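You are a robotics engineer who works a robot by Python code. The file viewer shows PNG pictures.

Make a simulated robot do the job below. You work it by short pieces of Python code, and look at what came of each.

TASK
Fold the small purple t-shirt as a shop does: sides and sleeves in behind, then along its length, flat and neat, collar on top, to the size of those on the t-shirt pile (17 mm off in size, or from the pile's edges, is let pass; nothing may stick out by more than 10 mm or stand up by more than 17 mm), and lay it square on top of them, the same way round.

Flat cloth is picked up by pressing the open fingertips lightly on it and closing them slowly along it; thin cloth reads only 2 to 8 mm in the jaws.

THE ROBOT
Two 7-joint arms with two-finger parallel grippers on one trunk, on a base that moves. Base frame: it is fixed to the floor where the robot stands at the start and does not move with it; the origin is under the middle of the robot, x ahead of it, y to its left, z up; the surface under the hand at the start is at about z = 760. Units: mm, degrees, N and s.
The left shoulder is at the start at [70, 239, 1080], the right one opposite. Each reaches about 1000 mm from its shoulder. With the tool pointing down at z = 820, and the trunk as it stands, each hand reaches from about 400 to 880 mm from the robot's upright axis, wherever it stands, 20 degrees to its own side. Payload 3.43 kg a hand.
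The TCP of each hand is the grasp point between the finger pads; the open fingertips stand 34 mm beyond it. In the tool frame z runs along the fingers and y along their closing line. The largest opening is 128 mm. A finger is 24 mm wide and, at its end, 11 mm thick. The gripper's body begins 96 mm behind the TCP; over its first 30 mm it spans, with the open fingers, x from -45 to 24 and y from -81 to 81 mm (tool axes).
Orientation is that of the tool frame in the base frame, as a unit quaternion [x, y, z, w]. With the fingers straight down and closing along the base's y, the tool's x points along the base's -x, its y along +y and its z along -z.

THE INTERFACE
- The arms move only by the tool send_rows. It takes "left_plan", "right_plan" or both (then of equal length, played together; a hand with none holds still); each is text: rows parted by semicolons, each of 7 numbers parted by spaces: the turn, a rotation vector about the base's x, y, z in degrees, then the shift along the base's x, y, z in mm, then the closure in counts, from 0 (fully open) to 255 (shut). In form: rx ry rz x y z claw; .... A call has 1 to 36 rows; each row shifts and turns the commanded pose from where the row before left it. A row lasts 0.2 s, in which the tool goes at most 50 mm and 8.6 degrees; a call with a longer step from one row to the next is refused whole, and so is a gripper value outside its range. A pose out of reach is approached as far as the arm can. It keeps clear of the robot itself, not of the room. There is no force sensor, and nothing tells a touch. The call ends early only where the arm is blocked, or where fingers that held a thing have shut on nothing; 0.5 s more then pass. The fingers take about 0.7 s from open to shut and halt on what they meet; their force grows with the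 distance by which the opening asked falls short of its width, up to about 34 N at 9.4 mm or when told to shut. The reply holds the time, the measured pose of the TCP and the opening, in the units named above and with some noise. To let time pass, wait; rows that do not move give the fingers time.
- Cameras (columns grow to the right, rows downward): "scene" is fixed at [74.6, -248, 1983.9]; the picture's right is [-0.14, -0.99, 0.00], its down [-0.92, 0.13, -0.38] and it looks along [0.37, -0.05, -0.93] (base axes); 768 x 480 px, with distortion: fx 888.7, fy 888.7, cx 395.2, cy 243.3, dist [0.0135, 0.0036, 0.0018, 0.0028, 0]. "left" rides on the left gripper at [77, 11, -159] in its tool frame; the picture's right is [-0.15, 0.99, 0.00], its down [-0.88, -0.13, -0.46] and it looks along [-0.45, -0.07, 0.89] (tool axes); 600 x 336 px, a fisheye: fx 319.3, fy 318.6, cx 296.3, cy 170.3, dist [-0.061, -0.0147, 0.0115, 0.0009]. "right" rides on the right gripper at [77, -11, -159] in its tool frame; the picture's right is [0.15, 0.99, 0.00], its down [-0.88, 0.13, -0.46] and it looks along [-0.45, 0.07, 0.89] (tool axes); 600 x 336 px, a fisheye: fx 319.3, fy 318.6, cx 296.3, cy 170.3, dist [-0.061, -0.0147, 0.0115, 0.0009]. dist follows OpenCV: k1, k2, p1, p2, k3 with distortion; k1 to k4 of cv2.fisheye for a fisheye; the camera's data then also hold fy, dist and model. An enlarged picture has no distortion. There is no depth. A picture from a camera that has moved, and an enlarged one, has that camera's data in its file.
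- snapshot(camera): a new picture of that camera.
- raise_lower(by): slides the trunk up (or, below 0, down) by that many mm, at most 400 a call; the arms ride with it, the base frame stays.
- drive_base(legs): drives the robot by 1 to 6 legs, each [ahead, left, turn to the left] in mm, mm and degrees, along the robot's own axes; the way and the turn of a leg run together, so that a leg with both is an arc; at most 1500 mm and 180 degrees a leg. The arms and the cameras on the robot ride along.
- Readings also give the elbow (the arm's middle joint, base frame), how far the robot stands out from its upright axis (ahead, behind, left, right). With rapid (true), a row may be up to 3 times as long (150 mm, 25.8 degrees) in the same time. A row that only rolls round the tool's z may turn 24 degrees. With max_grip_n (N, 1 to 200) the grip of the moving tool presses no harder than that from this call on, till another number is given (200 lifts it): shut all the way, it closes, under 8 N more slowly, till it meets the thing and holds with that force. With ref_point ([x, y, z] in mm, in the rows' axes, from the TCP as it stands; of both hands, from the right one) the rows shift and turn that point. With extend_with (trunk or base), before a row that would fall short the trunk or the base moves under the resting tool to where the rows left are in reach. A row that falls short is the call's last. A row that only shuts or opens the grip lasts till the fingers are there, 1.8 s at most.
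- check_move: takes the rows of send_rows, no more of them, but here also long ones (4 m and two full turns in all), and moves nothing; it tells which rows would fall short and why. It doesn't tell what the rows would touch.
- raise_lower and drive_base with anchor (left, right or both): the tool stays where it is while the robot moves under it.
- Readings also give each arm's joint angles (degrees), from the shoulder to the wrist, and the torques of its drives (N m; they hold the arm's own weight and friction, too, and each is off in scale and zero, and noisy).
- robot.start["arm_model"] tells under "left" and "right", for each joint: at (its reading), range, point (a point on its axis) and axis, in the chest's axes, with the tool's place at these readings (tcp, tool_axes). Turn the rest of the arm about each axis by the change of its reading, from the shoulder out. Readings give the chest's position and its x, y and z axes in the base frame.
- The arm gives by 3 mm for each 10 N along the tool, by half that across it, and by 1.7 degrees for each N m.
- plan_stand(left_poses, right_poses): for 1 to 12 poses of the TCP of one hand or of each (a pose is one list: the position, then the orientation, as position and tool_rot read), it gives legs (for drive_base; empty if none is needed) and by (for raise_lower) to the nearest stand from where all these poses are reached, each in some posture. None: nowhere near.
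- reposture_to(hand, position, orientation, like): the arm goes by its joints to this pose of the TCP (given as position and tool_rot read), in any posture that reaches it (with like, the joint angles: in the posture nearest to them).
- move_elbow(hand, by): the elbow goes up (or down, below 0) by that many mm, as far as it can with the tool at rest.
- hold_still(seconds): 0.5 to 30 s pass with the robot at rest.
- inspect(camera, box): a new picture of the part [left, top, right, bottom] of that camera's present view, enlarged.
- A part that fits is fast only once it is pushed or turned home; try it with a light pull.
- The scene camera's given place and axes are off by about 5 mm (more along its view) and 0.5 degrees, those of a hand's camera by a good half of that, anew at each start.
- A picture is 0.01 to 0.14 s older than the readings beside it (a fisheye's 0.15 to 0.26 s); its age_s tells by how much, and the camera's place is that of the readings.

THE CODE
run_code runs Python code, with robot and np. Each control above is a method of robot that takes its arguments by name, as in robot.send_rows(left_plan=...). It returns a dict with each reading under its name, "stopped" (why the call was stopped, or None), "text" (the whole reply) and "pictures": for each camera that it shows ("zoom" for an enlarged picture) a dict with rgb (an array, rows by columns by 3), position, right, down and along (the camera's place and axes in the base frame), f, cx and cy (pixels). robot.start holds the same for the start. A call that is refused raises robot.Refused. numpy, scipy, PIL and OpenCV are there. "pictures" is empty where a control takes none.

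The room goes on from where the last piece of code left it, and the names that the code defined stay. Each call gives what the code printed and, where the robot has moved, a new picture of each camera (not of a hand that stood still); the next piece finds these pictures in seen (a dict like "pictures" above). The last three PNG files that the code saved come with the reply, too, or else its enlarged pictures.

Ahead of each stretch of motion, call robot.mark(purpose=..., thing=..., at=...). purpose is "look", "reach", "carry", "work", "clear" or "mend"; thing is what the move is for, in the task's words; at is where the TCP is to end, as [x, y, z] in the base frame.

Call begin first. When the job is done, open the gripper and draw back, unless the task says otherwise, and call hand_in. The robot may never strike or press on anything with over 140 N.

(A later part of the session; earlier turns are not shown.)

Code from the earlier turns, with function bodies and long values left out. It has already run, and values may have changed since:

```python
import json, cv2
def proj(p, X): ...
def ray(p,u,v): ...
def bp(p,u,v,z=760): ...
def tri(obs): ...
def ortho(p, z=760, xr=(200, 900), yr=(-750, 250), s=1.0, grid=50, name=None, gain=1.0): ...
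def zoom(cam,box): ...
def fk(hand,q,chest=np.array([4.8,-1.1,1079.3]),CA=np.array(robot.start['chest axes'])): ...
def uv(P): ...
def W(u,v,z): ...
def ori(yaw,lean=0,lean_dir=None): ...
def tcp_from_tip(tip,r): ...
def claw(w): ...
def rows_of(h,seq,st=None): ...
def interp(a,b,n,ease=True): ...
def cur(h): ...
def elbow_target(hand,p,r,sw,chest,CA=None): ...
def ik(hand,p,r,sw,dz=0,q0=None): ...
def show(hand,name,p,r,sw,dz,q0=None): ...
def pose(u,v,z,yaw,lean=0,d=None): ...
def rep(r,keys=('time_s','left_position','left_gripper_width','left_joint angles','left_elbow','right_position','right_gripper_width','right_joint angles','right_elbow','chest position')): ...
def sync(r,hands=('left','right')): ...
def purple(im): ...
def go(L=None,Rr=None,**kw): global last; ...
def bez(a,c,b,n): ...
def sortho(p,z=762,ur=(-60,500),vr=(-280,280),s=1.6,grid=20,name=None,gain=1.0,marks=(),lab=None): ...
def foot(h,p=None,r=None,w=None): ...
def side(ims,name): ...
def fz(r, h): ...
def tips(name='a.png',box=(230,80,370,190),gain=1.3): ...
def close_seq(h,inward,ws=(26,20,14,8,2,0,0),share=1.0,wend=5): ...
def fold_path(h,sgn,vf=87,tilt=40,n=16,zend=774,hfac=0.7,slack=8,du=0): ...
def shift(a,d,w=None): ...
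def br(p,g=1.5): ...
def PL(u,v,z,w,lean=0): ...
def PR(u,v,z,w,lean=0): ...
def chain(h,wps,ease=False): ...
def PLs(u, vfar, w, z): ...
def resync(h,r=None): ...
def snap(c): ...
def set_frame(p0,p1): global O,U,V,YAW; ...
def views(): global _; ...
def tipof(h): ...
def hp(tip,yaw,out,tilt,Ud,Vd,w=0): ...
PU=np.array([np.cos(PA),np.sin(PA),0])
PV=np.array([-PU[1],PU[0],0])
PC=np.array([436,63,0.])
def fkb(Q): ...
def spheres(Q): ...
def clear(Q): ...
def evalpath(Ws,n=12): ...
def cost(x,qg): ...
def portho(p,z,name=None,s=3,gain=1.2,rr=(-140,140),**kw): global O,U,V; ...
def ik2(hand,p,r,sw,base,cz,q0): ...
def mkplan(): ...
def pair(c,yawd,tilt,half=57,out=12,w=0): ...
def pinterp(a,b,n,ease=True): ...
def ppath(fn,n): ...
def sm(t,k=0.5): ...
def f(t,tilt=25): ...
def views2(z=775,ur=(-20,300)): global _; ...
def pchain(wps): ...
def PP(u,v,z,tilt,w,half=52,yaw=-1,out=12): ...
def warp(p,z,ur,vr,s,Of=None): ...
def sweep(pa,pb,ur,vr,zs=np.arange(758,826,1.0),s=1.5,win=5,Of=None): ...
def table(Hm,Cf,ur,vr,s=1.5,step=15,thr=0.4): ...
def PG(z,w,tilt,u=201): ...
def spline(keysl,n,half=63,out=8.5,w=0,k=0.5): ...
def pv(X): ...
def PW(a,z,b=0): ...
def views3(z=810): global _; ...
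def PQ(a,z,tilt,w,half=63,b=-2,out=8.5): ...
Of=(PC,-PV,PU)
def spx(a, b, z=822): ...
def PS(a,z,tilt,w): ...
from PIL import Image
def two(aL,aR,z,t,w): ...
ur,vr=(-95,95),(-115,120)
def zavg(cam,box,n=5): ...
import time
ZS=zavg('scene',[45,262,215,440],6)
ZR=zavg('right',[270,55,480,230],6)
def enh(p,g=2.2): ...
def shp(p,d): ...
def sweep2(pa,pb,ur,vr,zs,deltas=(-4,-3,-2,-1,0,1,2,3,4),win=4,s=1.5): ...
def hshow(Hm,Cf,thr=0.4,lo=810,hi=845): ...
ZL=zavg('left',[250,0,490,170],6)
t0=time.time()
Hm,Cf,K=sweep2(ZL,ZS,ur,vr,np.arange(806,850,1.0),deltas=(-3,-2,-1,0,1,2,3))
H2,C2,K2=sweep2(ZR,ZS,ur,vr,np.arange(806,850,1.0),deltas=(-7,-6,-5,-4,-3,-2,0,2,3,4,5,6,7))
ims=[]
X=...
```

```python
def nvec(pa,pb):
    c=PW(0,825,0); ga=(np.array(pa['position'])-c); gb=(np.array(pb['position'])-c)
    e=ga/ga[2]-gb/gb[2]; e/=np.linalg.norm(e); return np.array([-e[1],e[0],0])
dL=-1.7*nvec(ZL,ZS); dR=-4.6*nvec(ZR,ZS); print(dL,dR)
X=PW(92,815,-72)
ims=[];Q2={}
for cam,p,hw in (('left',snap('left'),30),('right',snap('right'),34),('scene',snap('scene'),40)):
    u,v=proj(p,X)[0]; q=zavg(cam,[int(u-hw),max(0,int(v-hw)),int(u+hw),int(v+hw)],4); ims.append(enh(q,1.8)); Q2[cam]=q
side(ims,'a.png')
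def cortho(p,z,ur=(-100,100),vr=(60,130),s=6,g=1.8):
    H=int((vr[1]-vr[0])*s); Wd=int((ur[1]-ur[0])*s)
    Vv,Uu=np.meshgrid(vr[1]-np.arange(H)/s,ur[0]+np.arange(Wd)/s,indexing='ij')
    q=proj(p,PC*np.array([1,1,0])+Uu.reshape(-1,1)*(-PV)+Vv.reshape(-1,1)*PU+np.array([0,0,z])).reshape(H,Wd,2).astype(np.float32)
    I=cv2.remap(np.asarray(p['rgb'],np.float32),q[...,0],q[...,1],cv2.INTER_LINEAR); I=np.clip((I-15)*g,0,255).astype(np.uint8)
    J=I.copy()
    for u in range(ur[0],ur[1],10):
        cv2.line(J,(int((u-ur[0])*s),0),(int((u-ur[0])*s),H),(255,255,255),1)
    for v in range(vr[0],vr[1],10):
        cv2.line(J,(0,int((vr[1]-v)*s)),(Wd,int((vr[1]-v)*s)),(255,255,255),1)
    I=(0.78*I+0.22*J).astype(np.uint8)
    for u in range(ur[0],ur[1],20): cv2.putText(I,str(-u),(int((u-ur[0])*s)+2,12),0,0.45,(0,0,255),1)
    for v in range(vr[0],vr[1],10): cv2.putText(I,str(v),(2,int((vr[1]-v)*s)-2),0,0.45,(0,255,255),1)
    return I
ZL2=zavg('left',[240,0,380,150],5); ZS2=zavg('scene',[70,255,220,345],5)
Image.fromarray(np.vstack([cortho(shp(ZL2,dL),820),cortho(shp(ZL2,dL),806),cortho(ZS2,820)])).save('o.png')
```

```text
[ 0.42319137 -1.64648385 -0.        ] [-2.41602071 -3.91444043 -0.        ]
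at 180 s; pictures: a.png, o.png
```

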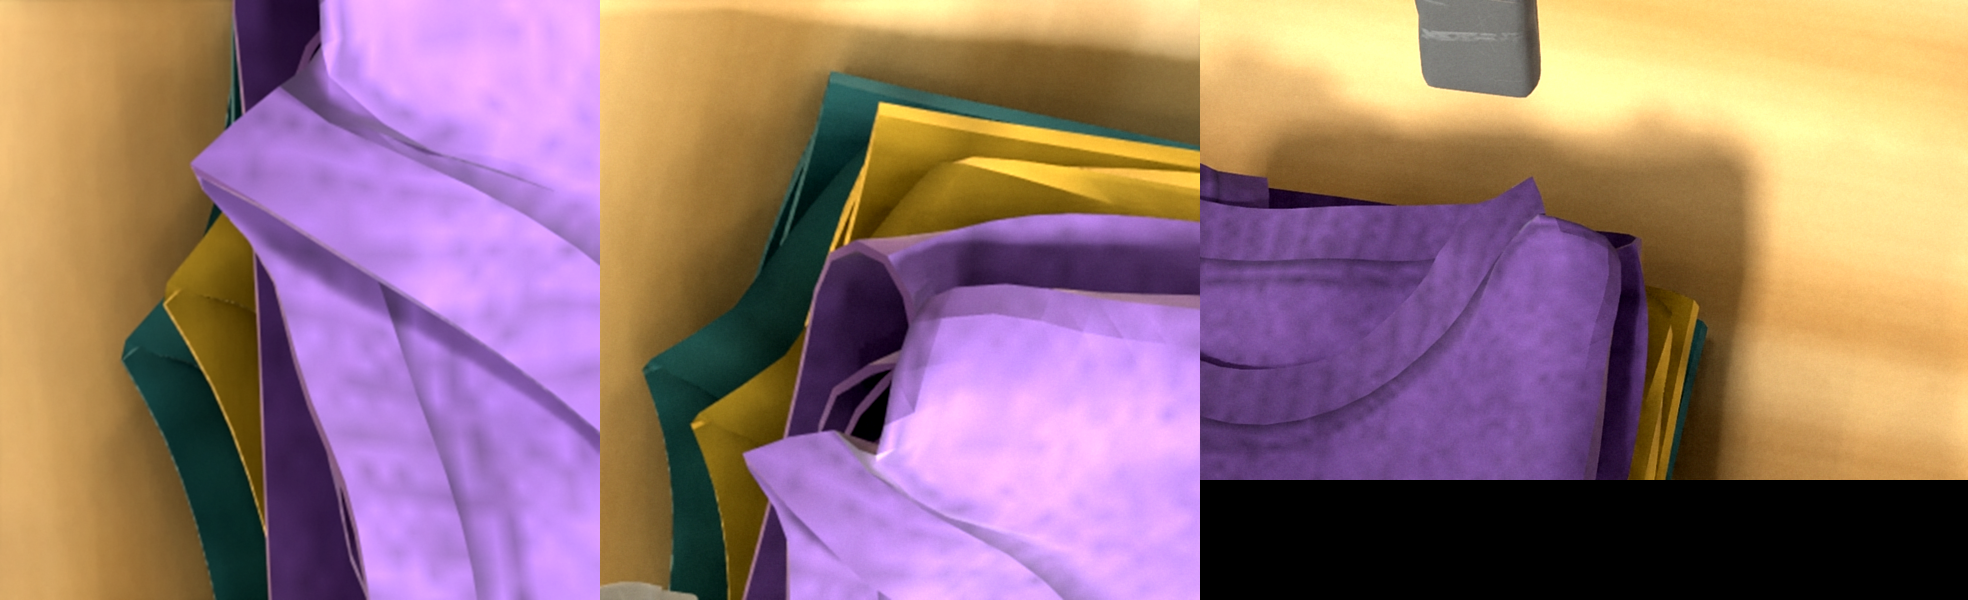

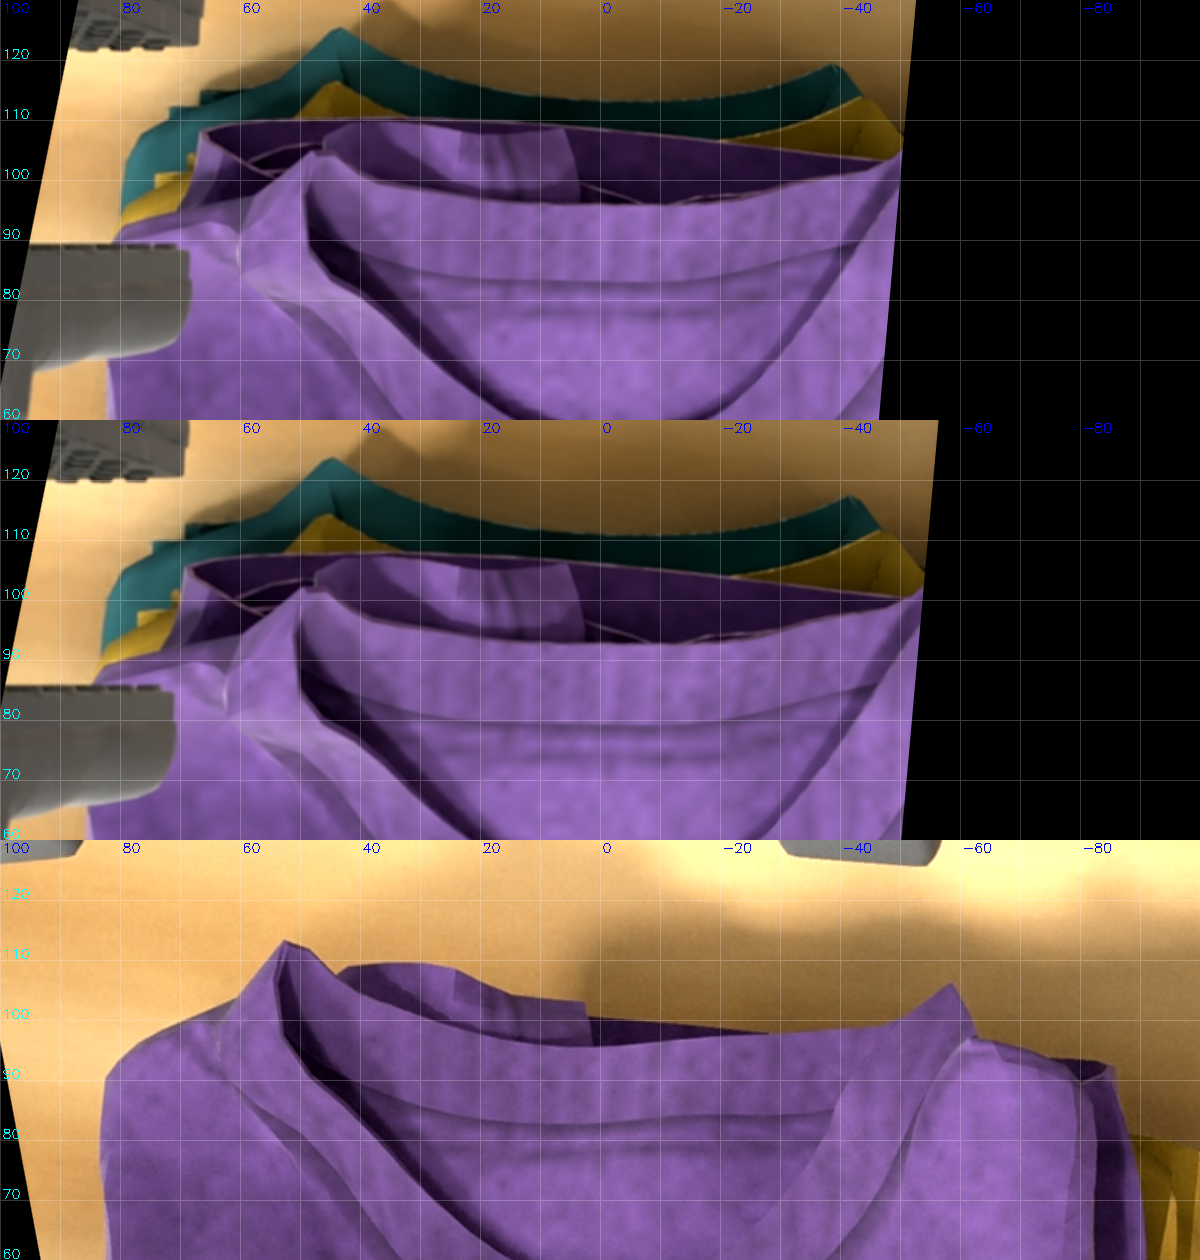

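```python
def PL(a,b,z,t,w): return PQ(a,z,t,w,half=60,b=b-60)[0]
def PR(a,b,z,t,w): return PQ(a,z,t,w,half=60,b=b+60)[1]
tipof=lambda P: pv(P[0]+P[1].apply([0,0,34]))
print(tipof(PL(95,56,818,-6,0)),tipof(PR(-70,-56,812,-6,16)))
wps=[((PL(92,60,868,-10,8),PR(10,-60,885,-10,20)),3),
     ((PL(84,57,850,-7,0),PR(-58,-57,866,-7,16)),2),
     ((PL(84,56,839,-6,0),PR(-70,-56,843,-5,16)),2),
     ((PL(94,56,820,-6,0),PR(-70,-56,820,-5,16)),4),
     ((PL(98,56,815,-6,0),PR(-70,-56,812,-5,16)),3),
     ((PL(98,56,815,-6,0),PR(-70,-56,812,-5,16)),2)]
L,Rr=pchain(wps)
c=robot.check_move(left_plan=rows_of('left',L),right_plan=rows_of('right',Rr)); print(c['text'][:600])
if 'every row' in c['text']:
    robot.mark(purpose='work',thing='purple t-shirt: pat the collar tip and the fold flat',at=[float(x) for x in wps[-1][0][0][0]])
    r=go(L,Rr)
    tips(box=(200,40,420,220))
    z=zoom('scene',[30,250,230,450]); Image.fromarray(z['rgb']).save('s.png')
```

```text
[ 95.  56. 818.] [-70. -56. 812.]
every row is in reach
left pos [547.7, 104.3, 848.0] err [ 0.8 -0.2 -0.4] rot err [ 0. -0.  0.] w 0.0 elbow [452.0, 438.0, 1166.0] 
   q [74.2, 52.1, -94.7, 109.2, -95.8, 72.4, -28.7] tq [22.57, 4.28, 9.81, 1.3, 0.24, -0.14, 0.02]
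right pos [359.1, 14.8, 846.4] err [ 0.2 -0.4  0.9] rot err [-0.2 -0.  -0.4] w 15.8 elbow [408.0, -326.0, 1226.0] 
   q [89.0, -2.3, -117.0, 113.0, 78.7, -56.1, 24.3] tq [21.84, -0.7, 6.61, 2.18, 0.48, 0.06, -0.02]
t 182.8 stopped None chest [-18.9, -13.8, 1247.1]
at 183 s; pictures: scene, right, left, a.png, s.png
```

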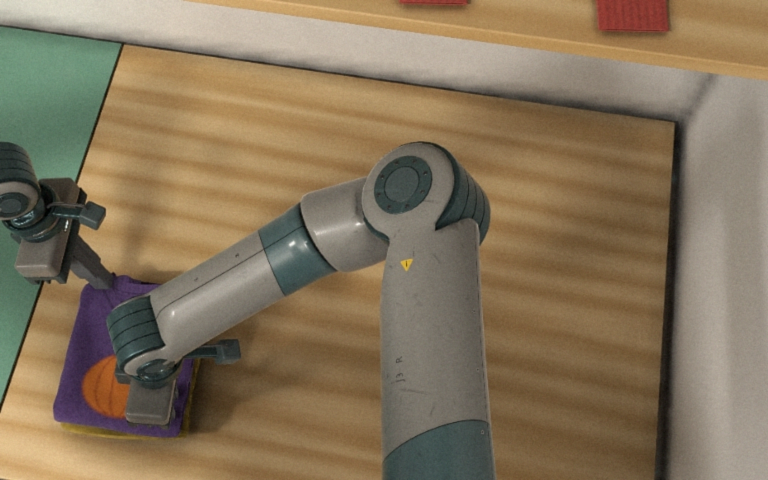

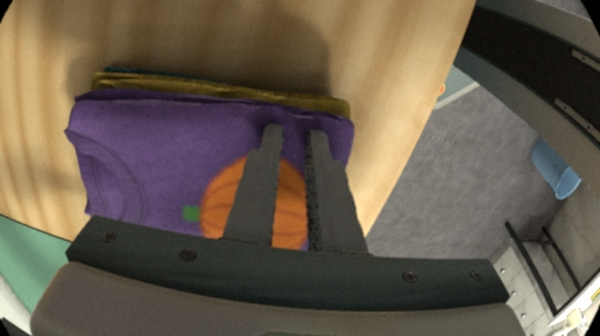

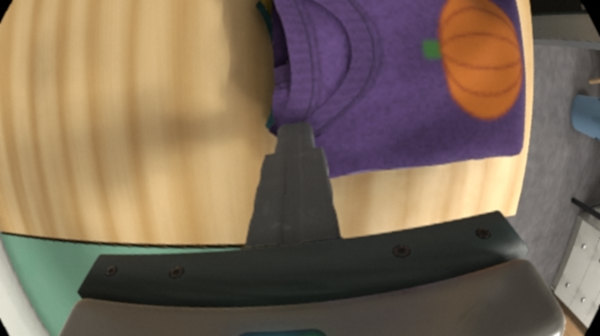

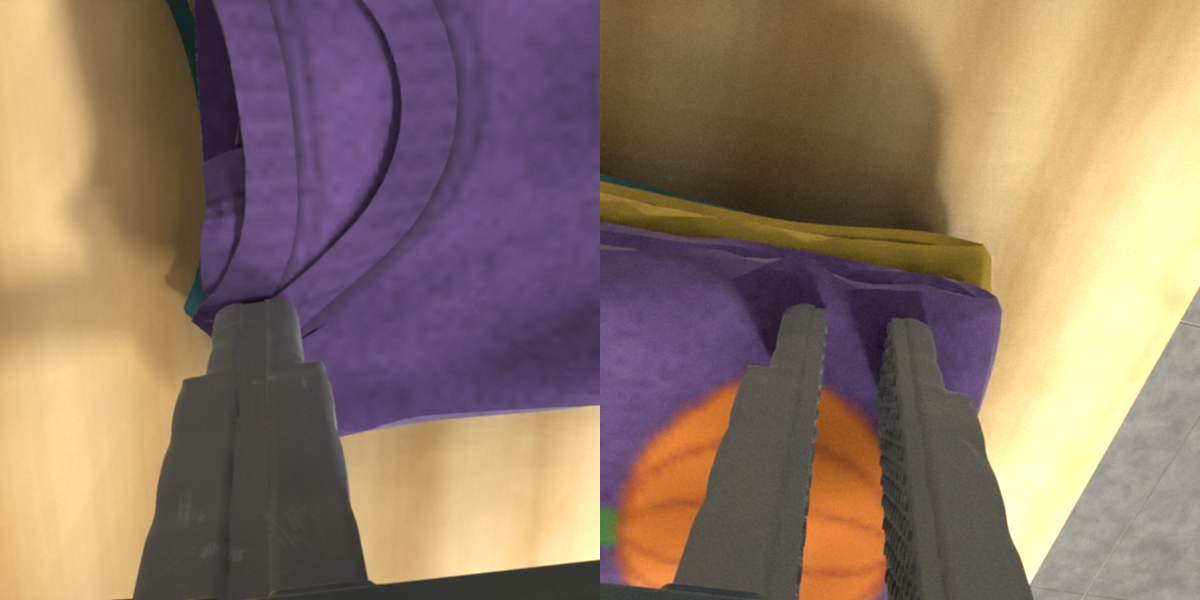

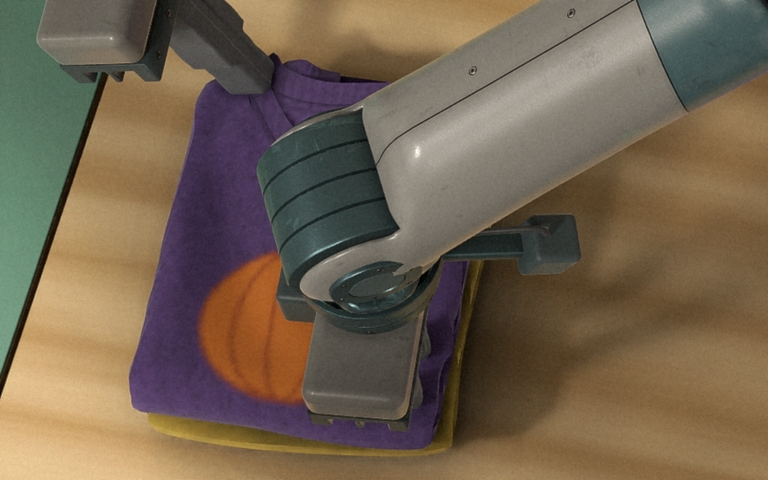

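```python
ZL2=zavg('left',[220,0,400,170],4); ZS2=zavg('scene',[70,255,220,345],4); print(pv(ZL2['position']))
Image.fromarray(np.vstack([cortho(shp(ZL2,dL),817),cortho(shp(ZL2,dL),803),cortho(ZS2,817)])).save('o.png')
```

```text
[ 108.9    7.5 1017. ]
at 183 s; pictures: o.png
```

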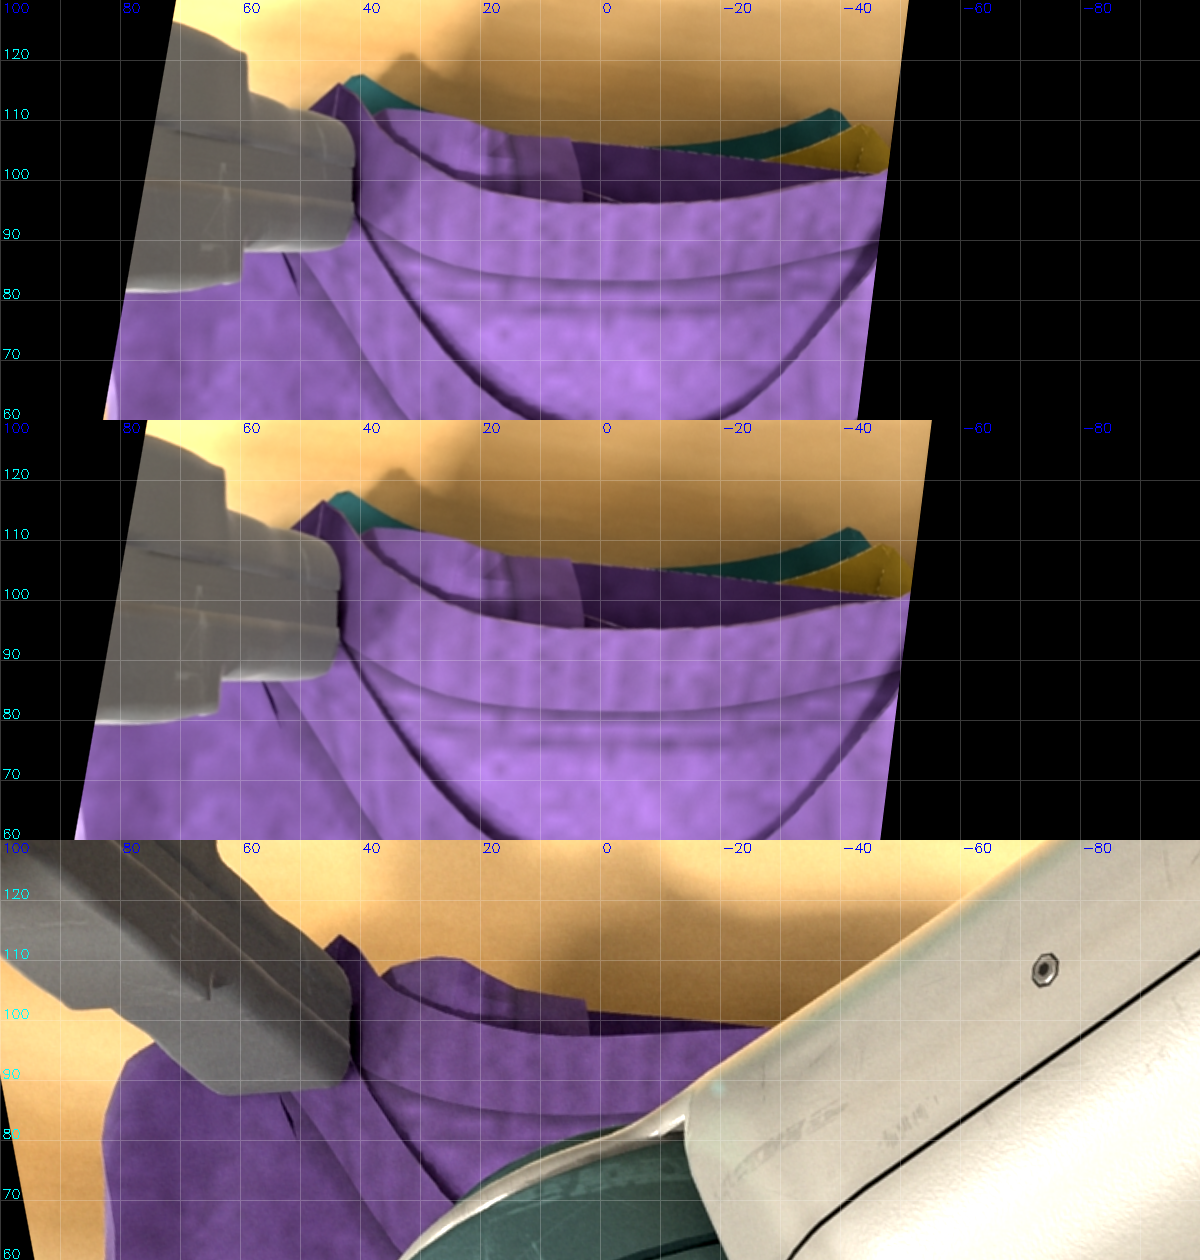

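```python
wps=[((PL(100,56,822,-6,0),PR(-70,-56,826,-5,16)),2),
     ((PL(101,57,846,-6,0),PR(-68,-56,856,-5,16)),2),
     ((PL(88,61,864,-7,0),PR(-10,-60,874,-7,8)),2),
     ((PL(70,63,866,-8,0),PR(66,-62,866,-8,0)),3)]
L,Rr=pchain(wps)
c=robot.check_move(left_plan=rows_of('left',L),right_plan=rows_of('right',Rr)); print(c['text'][:600])
if 'every row' in c['text']:
    robot.mark(purpose='reach',thing='purple t-shirt: its shoulders',at=[float(x) for x in wps[-1][0][0][0]])
    r=go(L,Rr)
    ZS=zavg('scene',[40,255,220,445],6); ZL=zavg('left',[230,0,500,180],6); ZR=zavg('right',[240,50,520,240],6)
    enh(ZS,1.8).save('s.png'); side([enh(ZL,1.6),enh(ZR,1.5)],'a.png')
    Zs=np.arange(806,850,1.0)
    Hm,Cf,K=sweep2(ZL,ZS,ur,vr,Zs,deltas=(-3,-2,-1,0,1)); table(Hm,Cf,ur,vr,step=12,thr=0.4); print(np.unique(K,return_counts=True))
    H2,C2,K2=sweep2(ZR,ZS,ur,vr,Zs,deltas=(-6,-5,-4,-3,-2)); table(H2,C2,ur,vr,step=12,thr=0.4); print(np.unique(K2,return_counts=True))
    side([hshow(Hm,Cf),hshow(H2,C2)],'h.png')
```

```text
every row is in reach
left pos [522.5, 116.7, 898.3] err [ 0.7  0.4 -1. ] rot err [-0.3 -0.3  0.1] w 0.0 elbow [442.0, 459.0, 1190.0] 
   q [78.0, 55.8, -93.0, 115.8, -91.2, 76.9, -26.3] tq [21.32, 3.95, 9.82, 1.84, 0.37, -0.28, -0.04]
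right pos [493.1, -16.7, 898.1] err [-0.2 -0.9 -1.2] rot err [-0.1  0.3 -0.3] w 0.0 elbow [403.0, -356.0, 1245.0] 
   q [91.2, 1.9, -109.7, 92.2, 100.1, -62.7, -7.1] tq [28.03, 0.19, 8.62, 1.04, 0.63, 0.34, -0.03]
t 185.4 stopped None chest [-18.3, -14.0, 1246.6]
   v\u  -90  -78  -66  -54  -42  -30  -18   -6    6   18   30   42   54   66   78   90
   115    .  806  810  820  820  806    .  807  822  829  830  829    .    .    .    .
   103    .    .  815  820  822  821    .    .  832  831  830  841  847    .    .    .
    91  840    .  807  824  827  823  823  822  838  834    .    .  832    .  849  814
    79    .    .    .  806  824  821  821  821  823  823    .    .    .  813  812    .
    67    .  824    .    .  822  821  820  821  822  822  821  822  822  833    .  848
    55    .  809    .  825  822  822  823  822  823  822  822  822  823  822    .  846
    43  849  829  825  823  822  822  824  825  824  823  823  823  823  823    .  845
    31  821  827  825  823  823  824  826  826  825  824  823  823  823  825  813  842
    19  816  828  826  823  825  826  828  827  825  824  824  823  824  826  818  843
     7  826  828  828  825  825  827  829  828  826  824  824  824  825  828    .  842
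    -5  826  830  829  826  825  827  829  828  826  824  824  824  825  829    .  819
   -17  833  831  831  828  826  826  828  828  826  824  824  825  826  830  810  819
   -29  830  831  831  829  827  826  828  828  825  825  824  825  829  832    .  809
   -41  828  832  832  830  827  827  828  828  825  825  825  827  829  832  833    .
   -53  826  831  832  831  828  828  827  827  826  827  827  828  829  832    .  822
   -65  825  832  832  832  831  831  828  828  828  829  828  829  830  831    .  821
   -77  824  832  832  832  832  832  832  830  830  830  830  829  830  830  835  819
   -89  824  820  818    .    .  831  830  830  830  830  830  829  829  829  831  817
  -101  818  818  811  811  845  846  809  847  826  824    .    .    .    .  836  816
(array([-3, -2, -1,  1]), array([11704, 86709,  1504,   403]))
   v\u  -90  -78  -66  -54  -42  -30  -18   -6    6   18   30   42   54   66   78   90
   115    .    .    .    .    .    .    .    .  837  836  834    .    .    .  827  836
   103  810    .  806  849    .    .  806    .  809  840  840  839    .    .  814  820
    91  811    .  806    .  821  821  820    .    .  830    .    .    .  825  816    .
    79    .    .    .  847    .    .    .    .  807  849  849    .    .  815  822  814
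    67    .    .    .    .    .    .    .    .    .    .    .    .    .  822  822  811
    55    .  833    .  849    .    .    .    .  830    .    .    .    .  822  821  817
    43  846    .    .    .    .    .    .    .  821    .    .  849  821  822  823  820
    31    .    .    .    .  826    .    .    .    .    .  822  822  821  823  826  807
    19    .  841    .    .    .    .    .    .    .  822  822  822  822  825  826  807
     7    .  843    .    .    .  827  827  826  824  822  822  822  823  827  828  809
    -5    .  827  835    .  824  825  827  827  824  823  822  823  824  827  816  809
   -17    .    .  830  826  824  825  827  827  824  823  822  823  825  829  829  806
   -29  828  828  831  828  827  826  828  828  824  823  823  824  827  831  830  811
   -41  828  828  831  830  828  826  827  827  825  825  825  826  828  831  830  807
   -53  828  828  831  830  828  828  827  825  827  826  826  827  829  830  819  806
   -65  828  829  832  831  830  829  827  827  827  828  827  827  829  830  829  810
   -77  829  829  831  831  831  831  830  830  829  830  828  828  829  829  827    .
   -89  827  820  809    .    .  849  829  829  829  829  829  828  828  827  843    .
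  -101  823  819  813  812  812  831  813  831  824  848  822    .    .    .    .    .
(array([-6, -5, -4, -3, -2]), array([ 9275, 20063, 55180,  6800,  9002]))
at 185 s; pictures: scene, right, left, s.png, a.png, h.png
```

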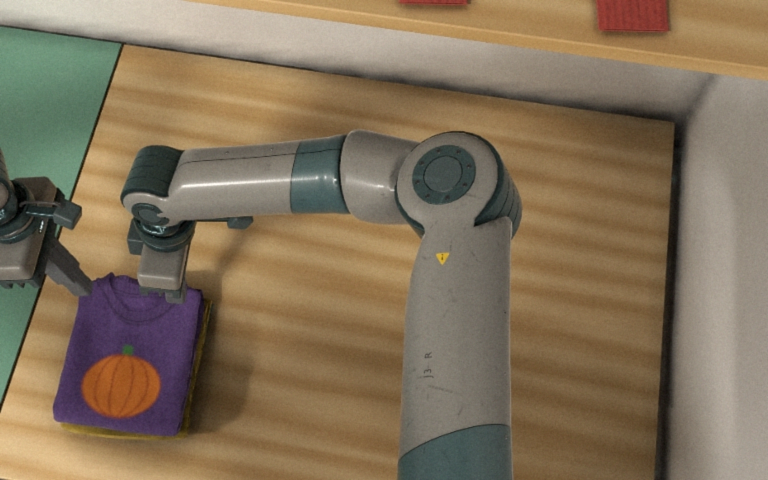

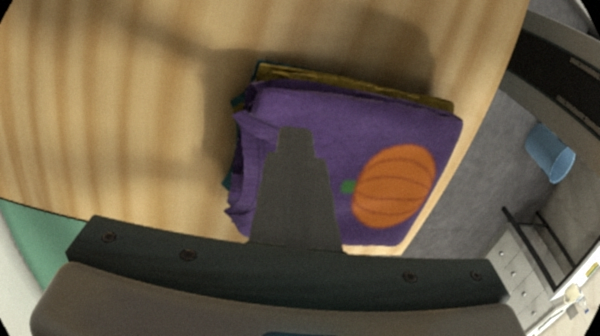

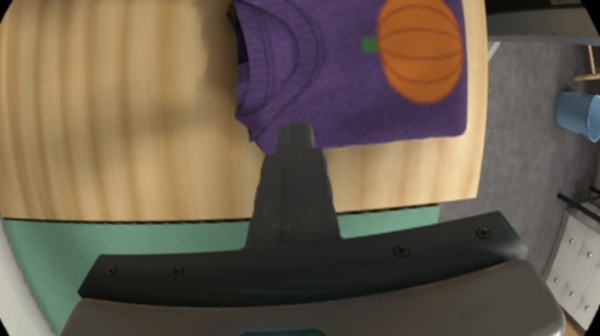

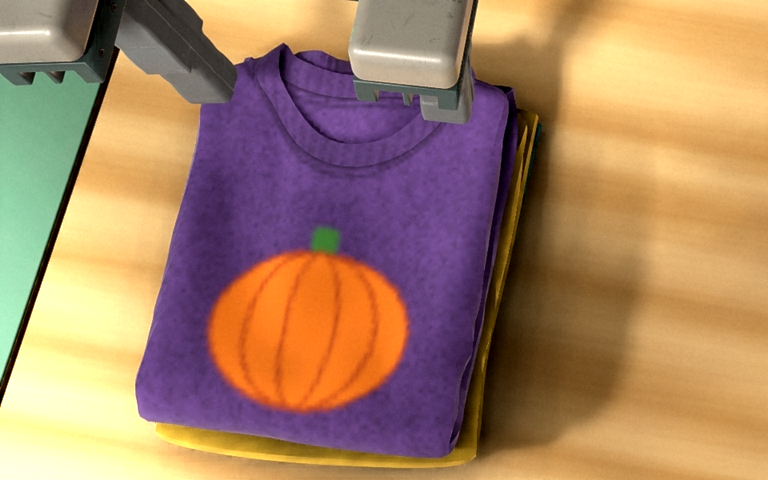

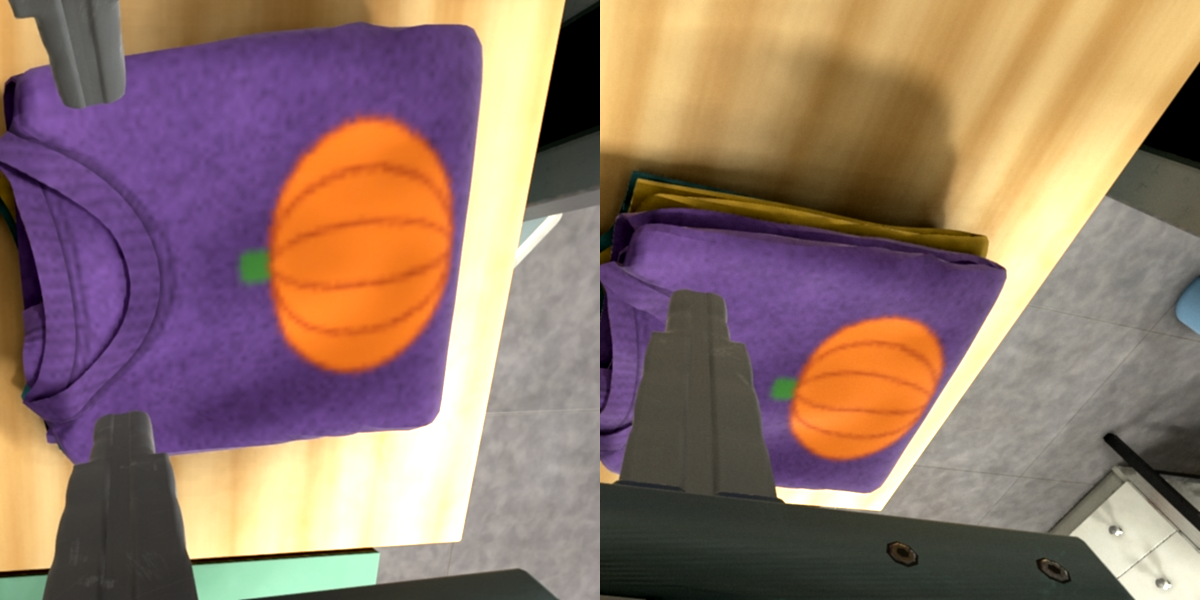

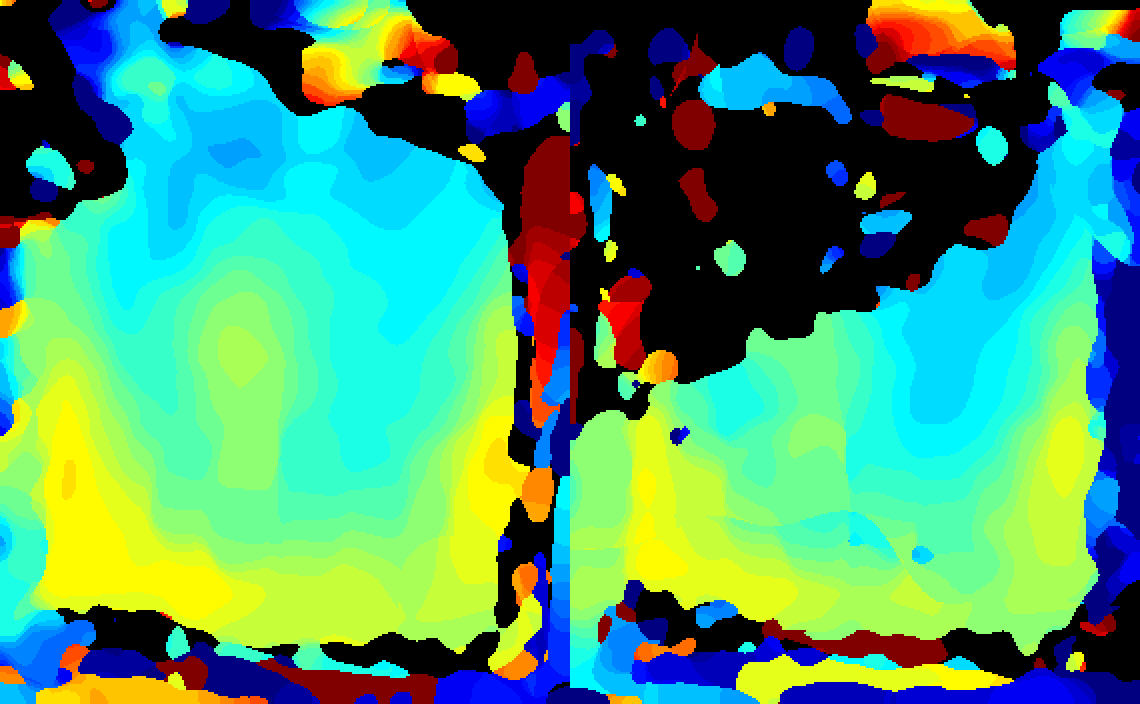

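```python
ZL2=zavg('left',[200,0,360,170],4); ZR2=zavg('right',[200,60,340,250],4); ZS2=zavg('scene',[70,255,220,345],4); print(pv(ZL2['position']),pv(ZR2['position']))
Image.fromarray(np.vstack([cortho(shp(ZL2,dL),815),cortho(shp(ZR2,dR),815),cortho(ZS2,820)])).save('o.png')
```

```text
[  87.    15.7 1067.2] [ 103.  -167.4 1041.5]
at 185 s; pictures: o.png
```

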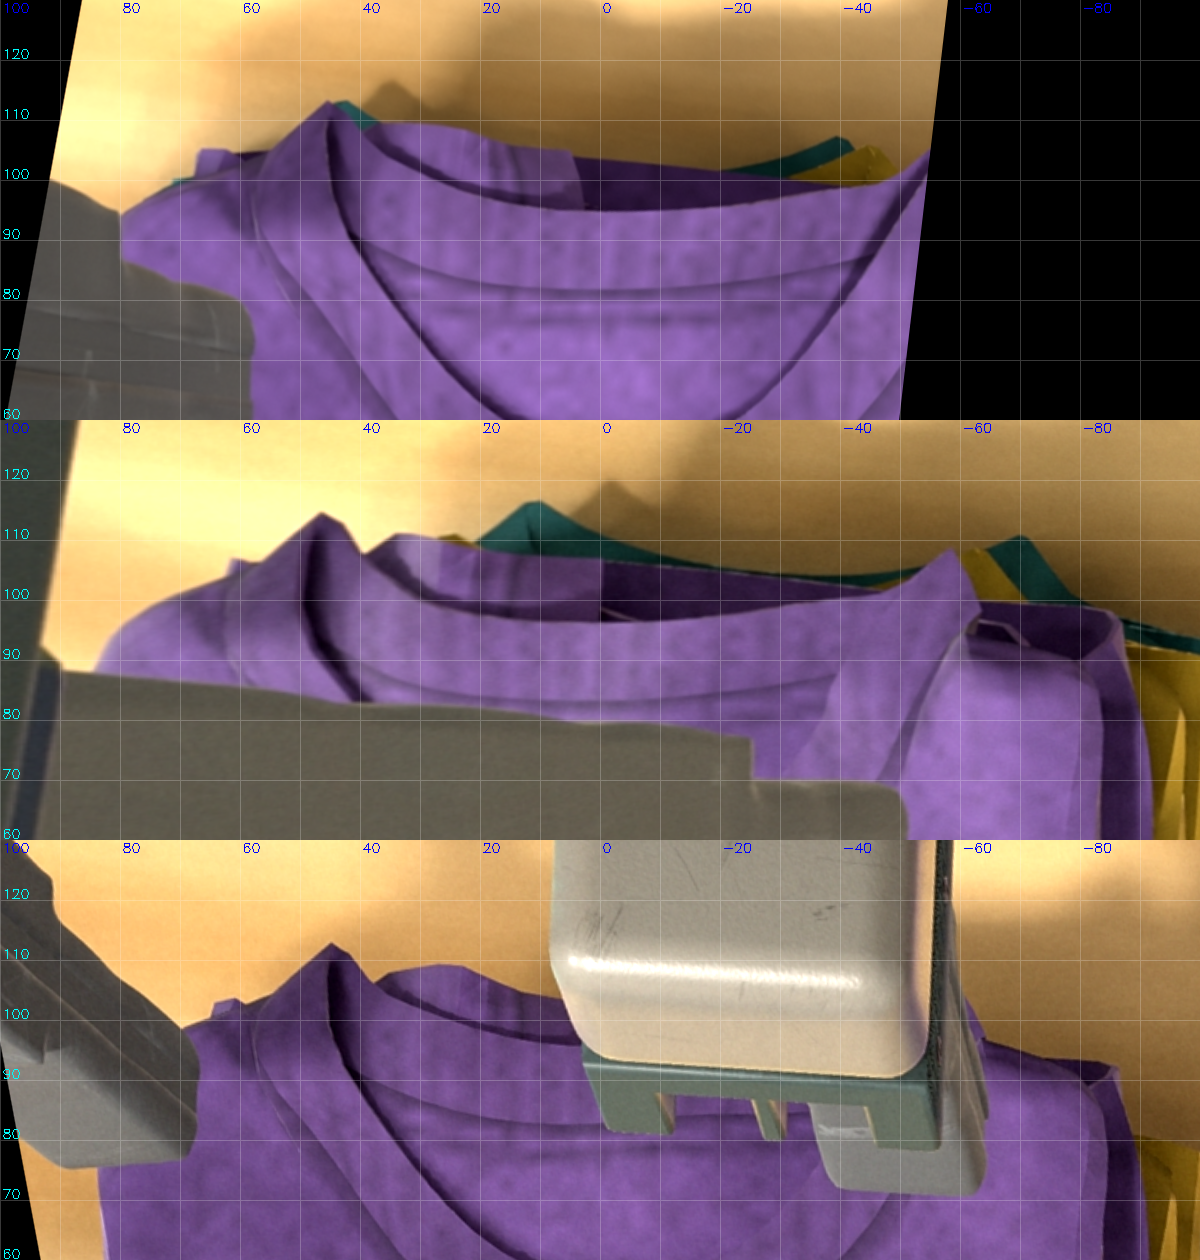

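```python
wps=[((PL(63,63,834,-6,0),PR(61,-62,834,-6,0)),3),
     ((PL(63,63,815,-6,0),PR(61,-62,814.5,-6,0)),3),
     ((PL(70,63,815,-6,0),PR(69,-62,814.5,-6,0)),4)]
L,Rr=pchain(wps)
robot.mark(purpose='work',thing='purple t-shirt: ease the top half over the hem',at=[float(x) for x in wps[-1][0][0][0]])
r=go(L,Rr)
ZL2=zavg('left',[170,0,360,170],4); ZR2=zavg('right',[170,60,340,250],4); ZS2=zavg('scene',[70,255,220,345],4)
Image.fromarray(np.vstack([cortho(shp(ZL2,dL),815),cortho(shp(ZR2,dR),815),cortho(ZS2,820)])).save('o.png')
z=zoom('scene',[30,250,230,450]); portho(z,820,'s.png')
```

```text
left pos [521.2, 117.3, 847.7] err [ 0.5  0.8 -0.7] rot err [-0.1  0.   0. ] w 0.0 elbow [438.0, 457.1, 1165.0] 
   q [72.9, 55.1, -94.5, 114.5, -97.7, 72.2, -26.4] tq [22.18, 3.75, 10.32, 2.0, 0.15, -0.19, -0.05]
right pos [495.3, -16.9, 847.1] err [ 0.2 -0.8 -0.8] rot err [-0.2  0.1 -0.2] w 0.0 elbow [404.0, -348.0, 1217.0] 
   q [87.7, 0.7, -113.3, 90.5, 94.5, -58.8, -5.9] tq [26.48, -0.42, 8.99, 0.87, 0.54, 0.15, -0.08]
t 187.9 stopped None chest [-18.5, -13.9, 1246.6]
at 188 s; pictures: scene, right, left, o.png, s.png
```

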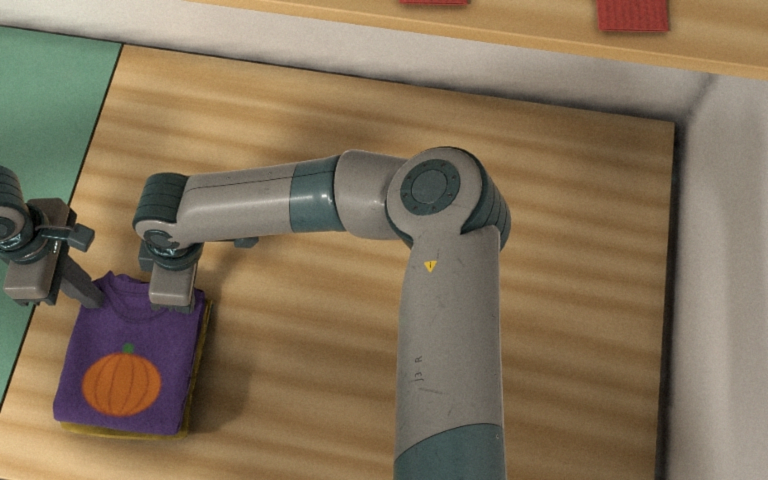

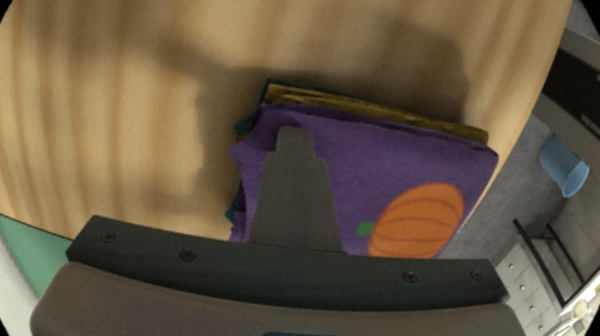

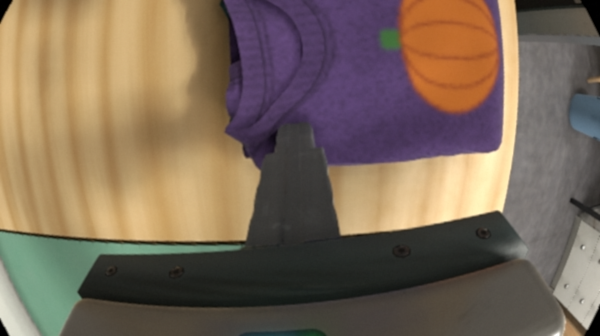

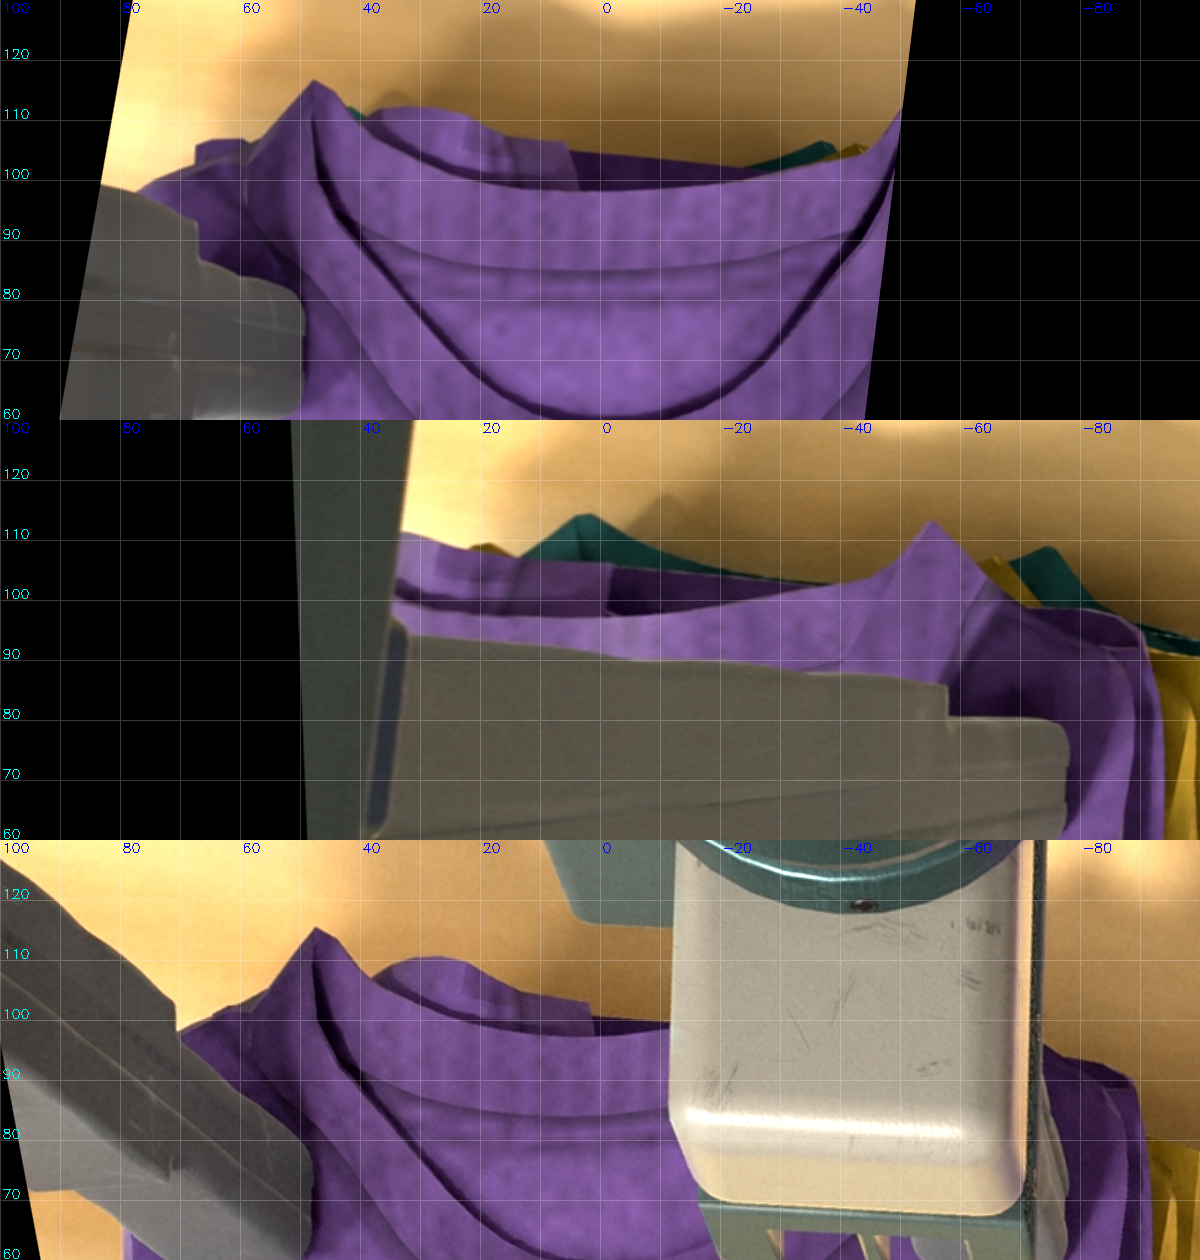

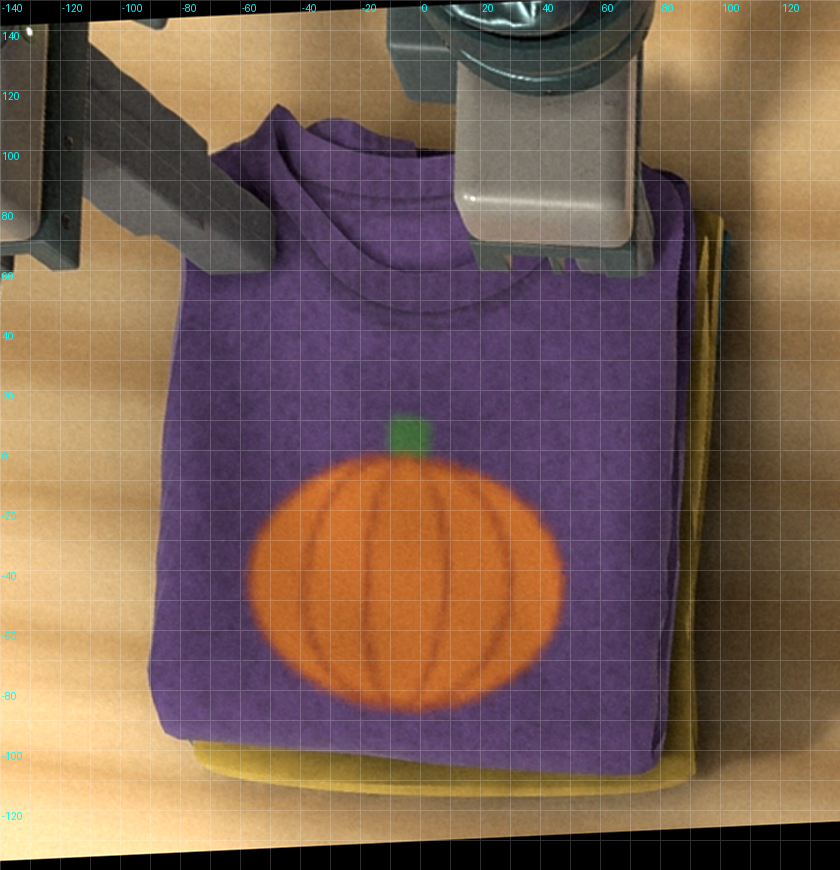

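```python
wps=[((PL(76,63,814.5,-6,0),PR(75,-62,814,-6,0)),4)]
L,Rr=pchain(wps)
r=go(L,Rr)
ZL2=zavg('left',[170,0,360,170],4); ZR2=zavg('right',[170,60,340,250],4); ZS2=zavg('scene',[70,255,220,345],4)
Image.fromarray(np.vstack([cortho(shp(ZL2,dL),815),cortho(shp(ZR2,dR),815),cortho(ZS2,820)])).save('o.png')
z=zoom('scene',[30,250,230,450]); portho(z,820,'s.png')
```

```text
left pos [527.3, 115.8, 846.9] err [ 0.7  0.4 -1. ] rot err [-0.1 -0.  -0.1] w 0.0 elbow [440.0, 454.0, 1164.0] 
   q [73.0, 54.6, -94.3, 113.3, -97.3, 72.2, -27.1] tq [22.56, 4.33, 10.11, 1.22, 0.34, 0.0, -0.13]
right pos [501.5, -17.9, 846.7] err [ 0.5 -0.7 -0.7] rot err [-0.2  0.  -0.1] w 0.0 elbow [404.0, -347.0, 1215.0] 
   q [87.4, 0.6, -113.0, 89.3, 94.9, -59.2, -7.1] tq [27.43, 0.31, 8.56, 0.53, 0.54, 0.23, -0.1]
t 189.6 stopped None chest [-18.6, -13.8, 1246.6]
at 193 s; pictures: scene, right, left, o.png, s.png
```

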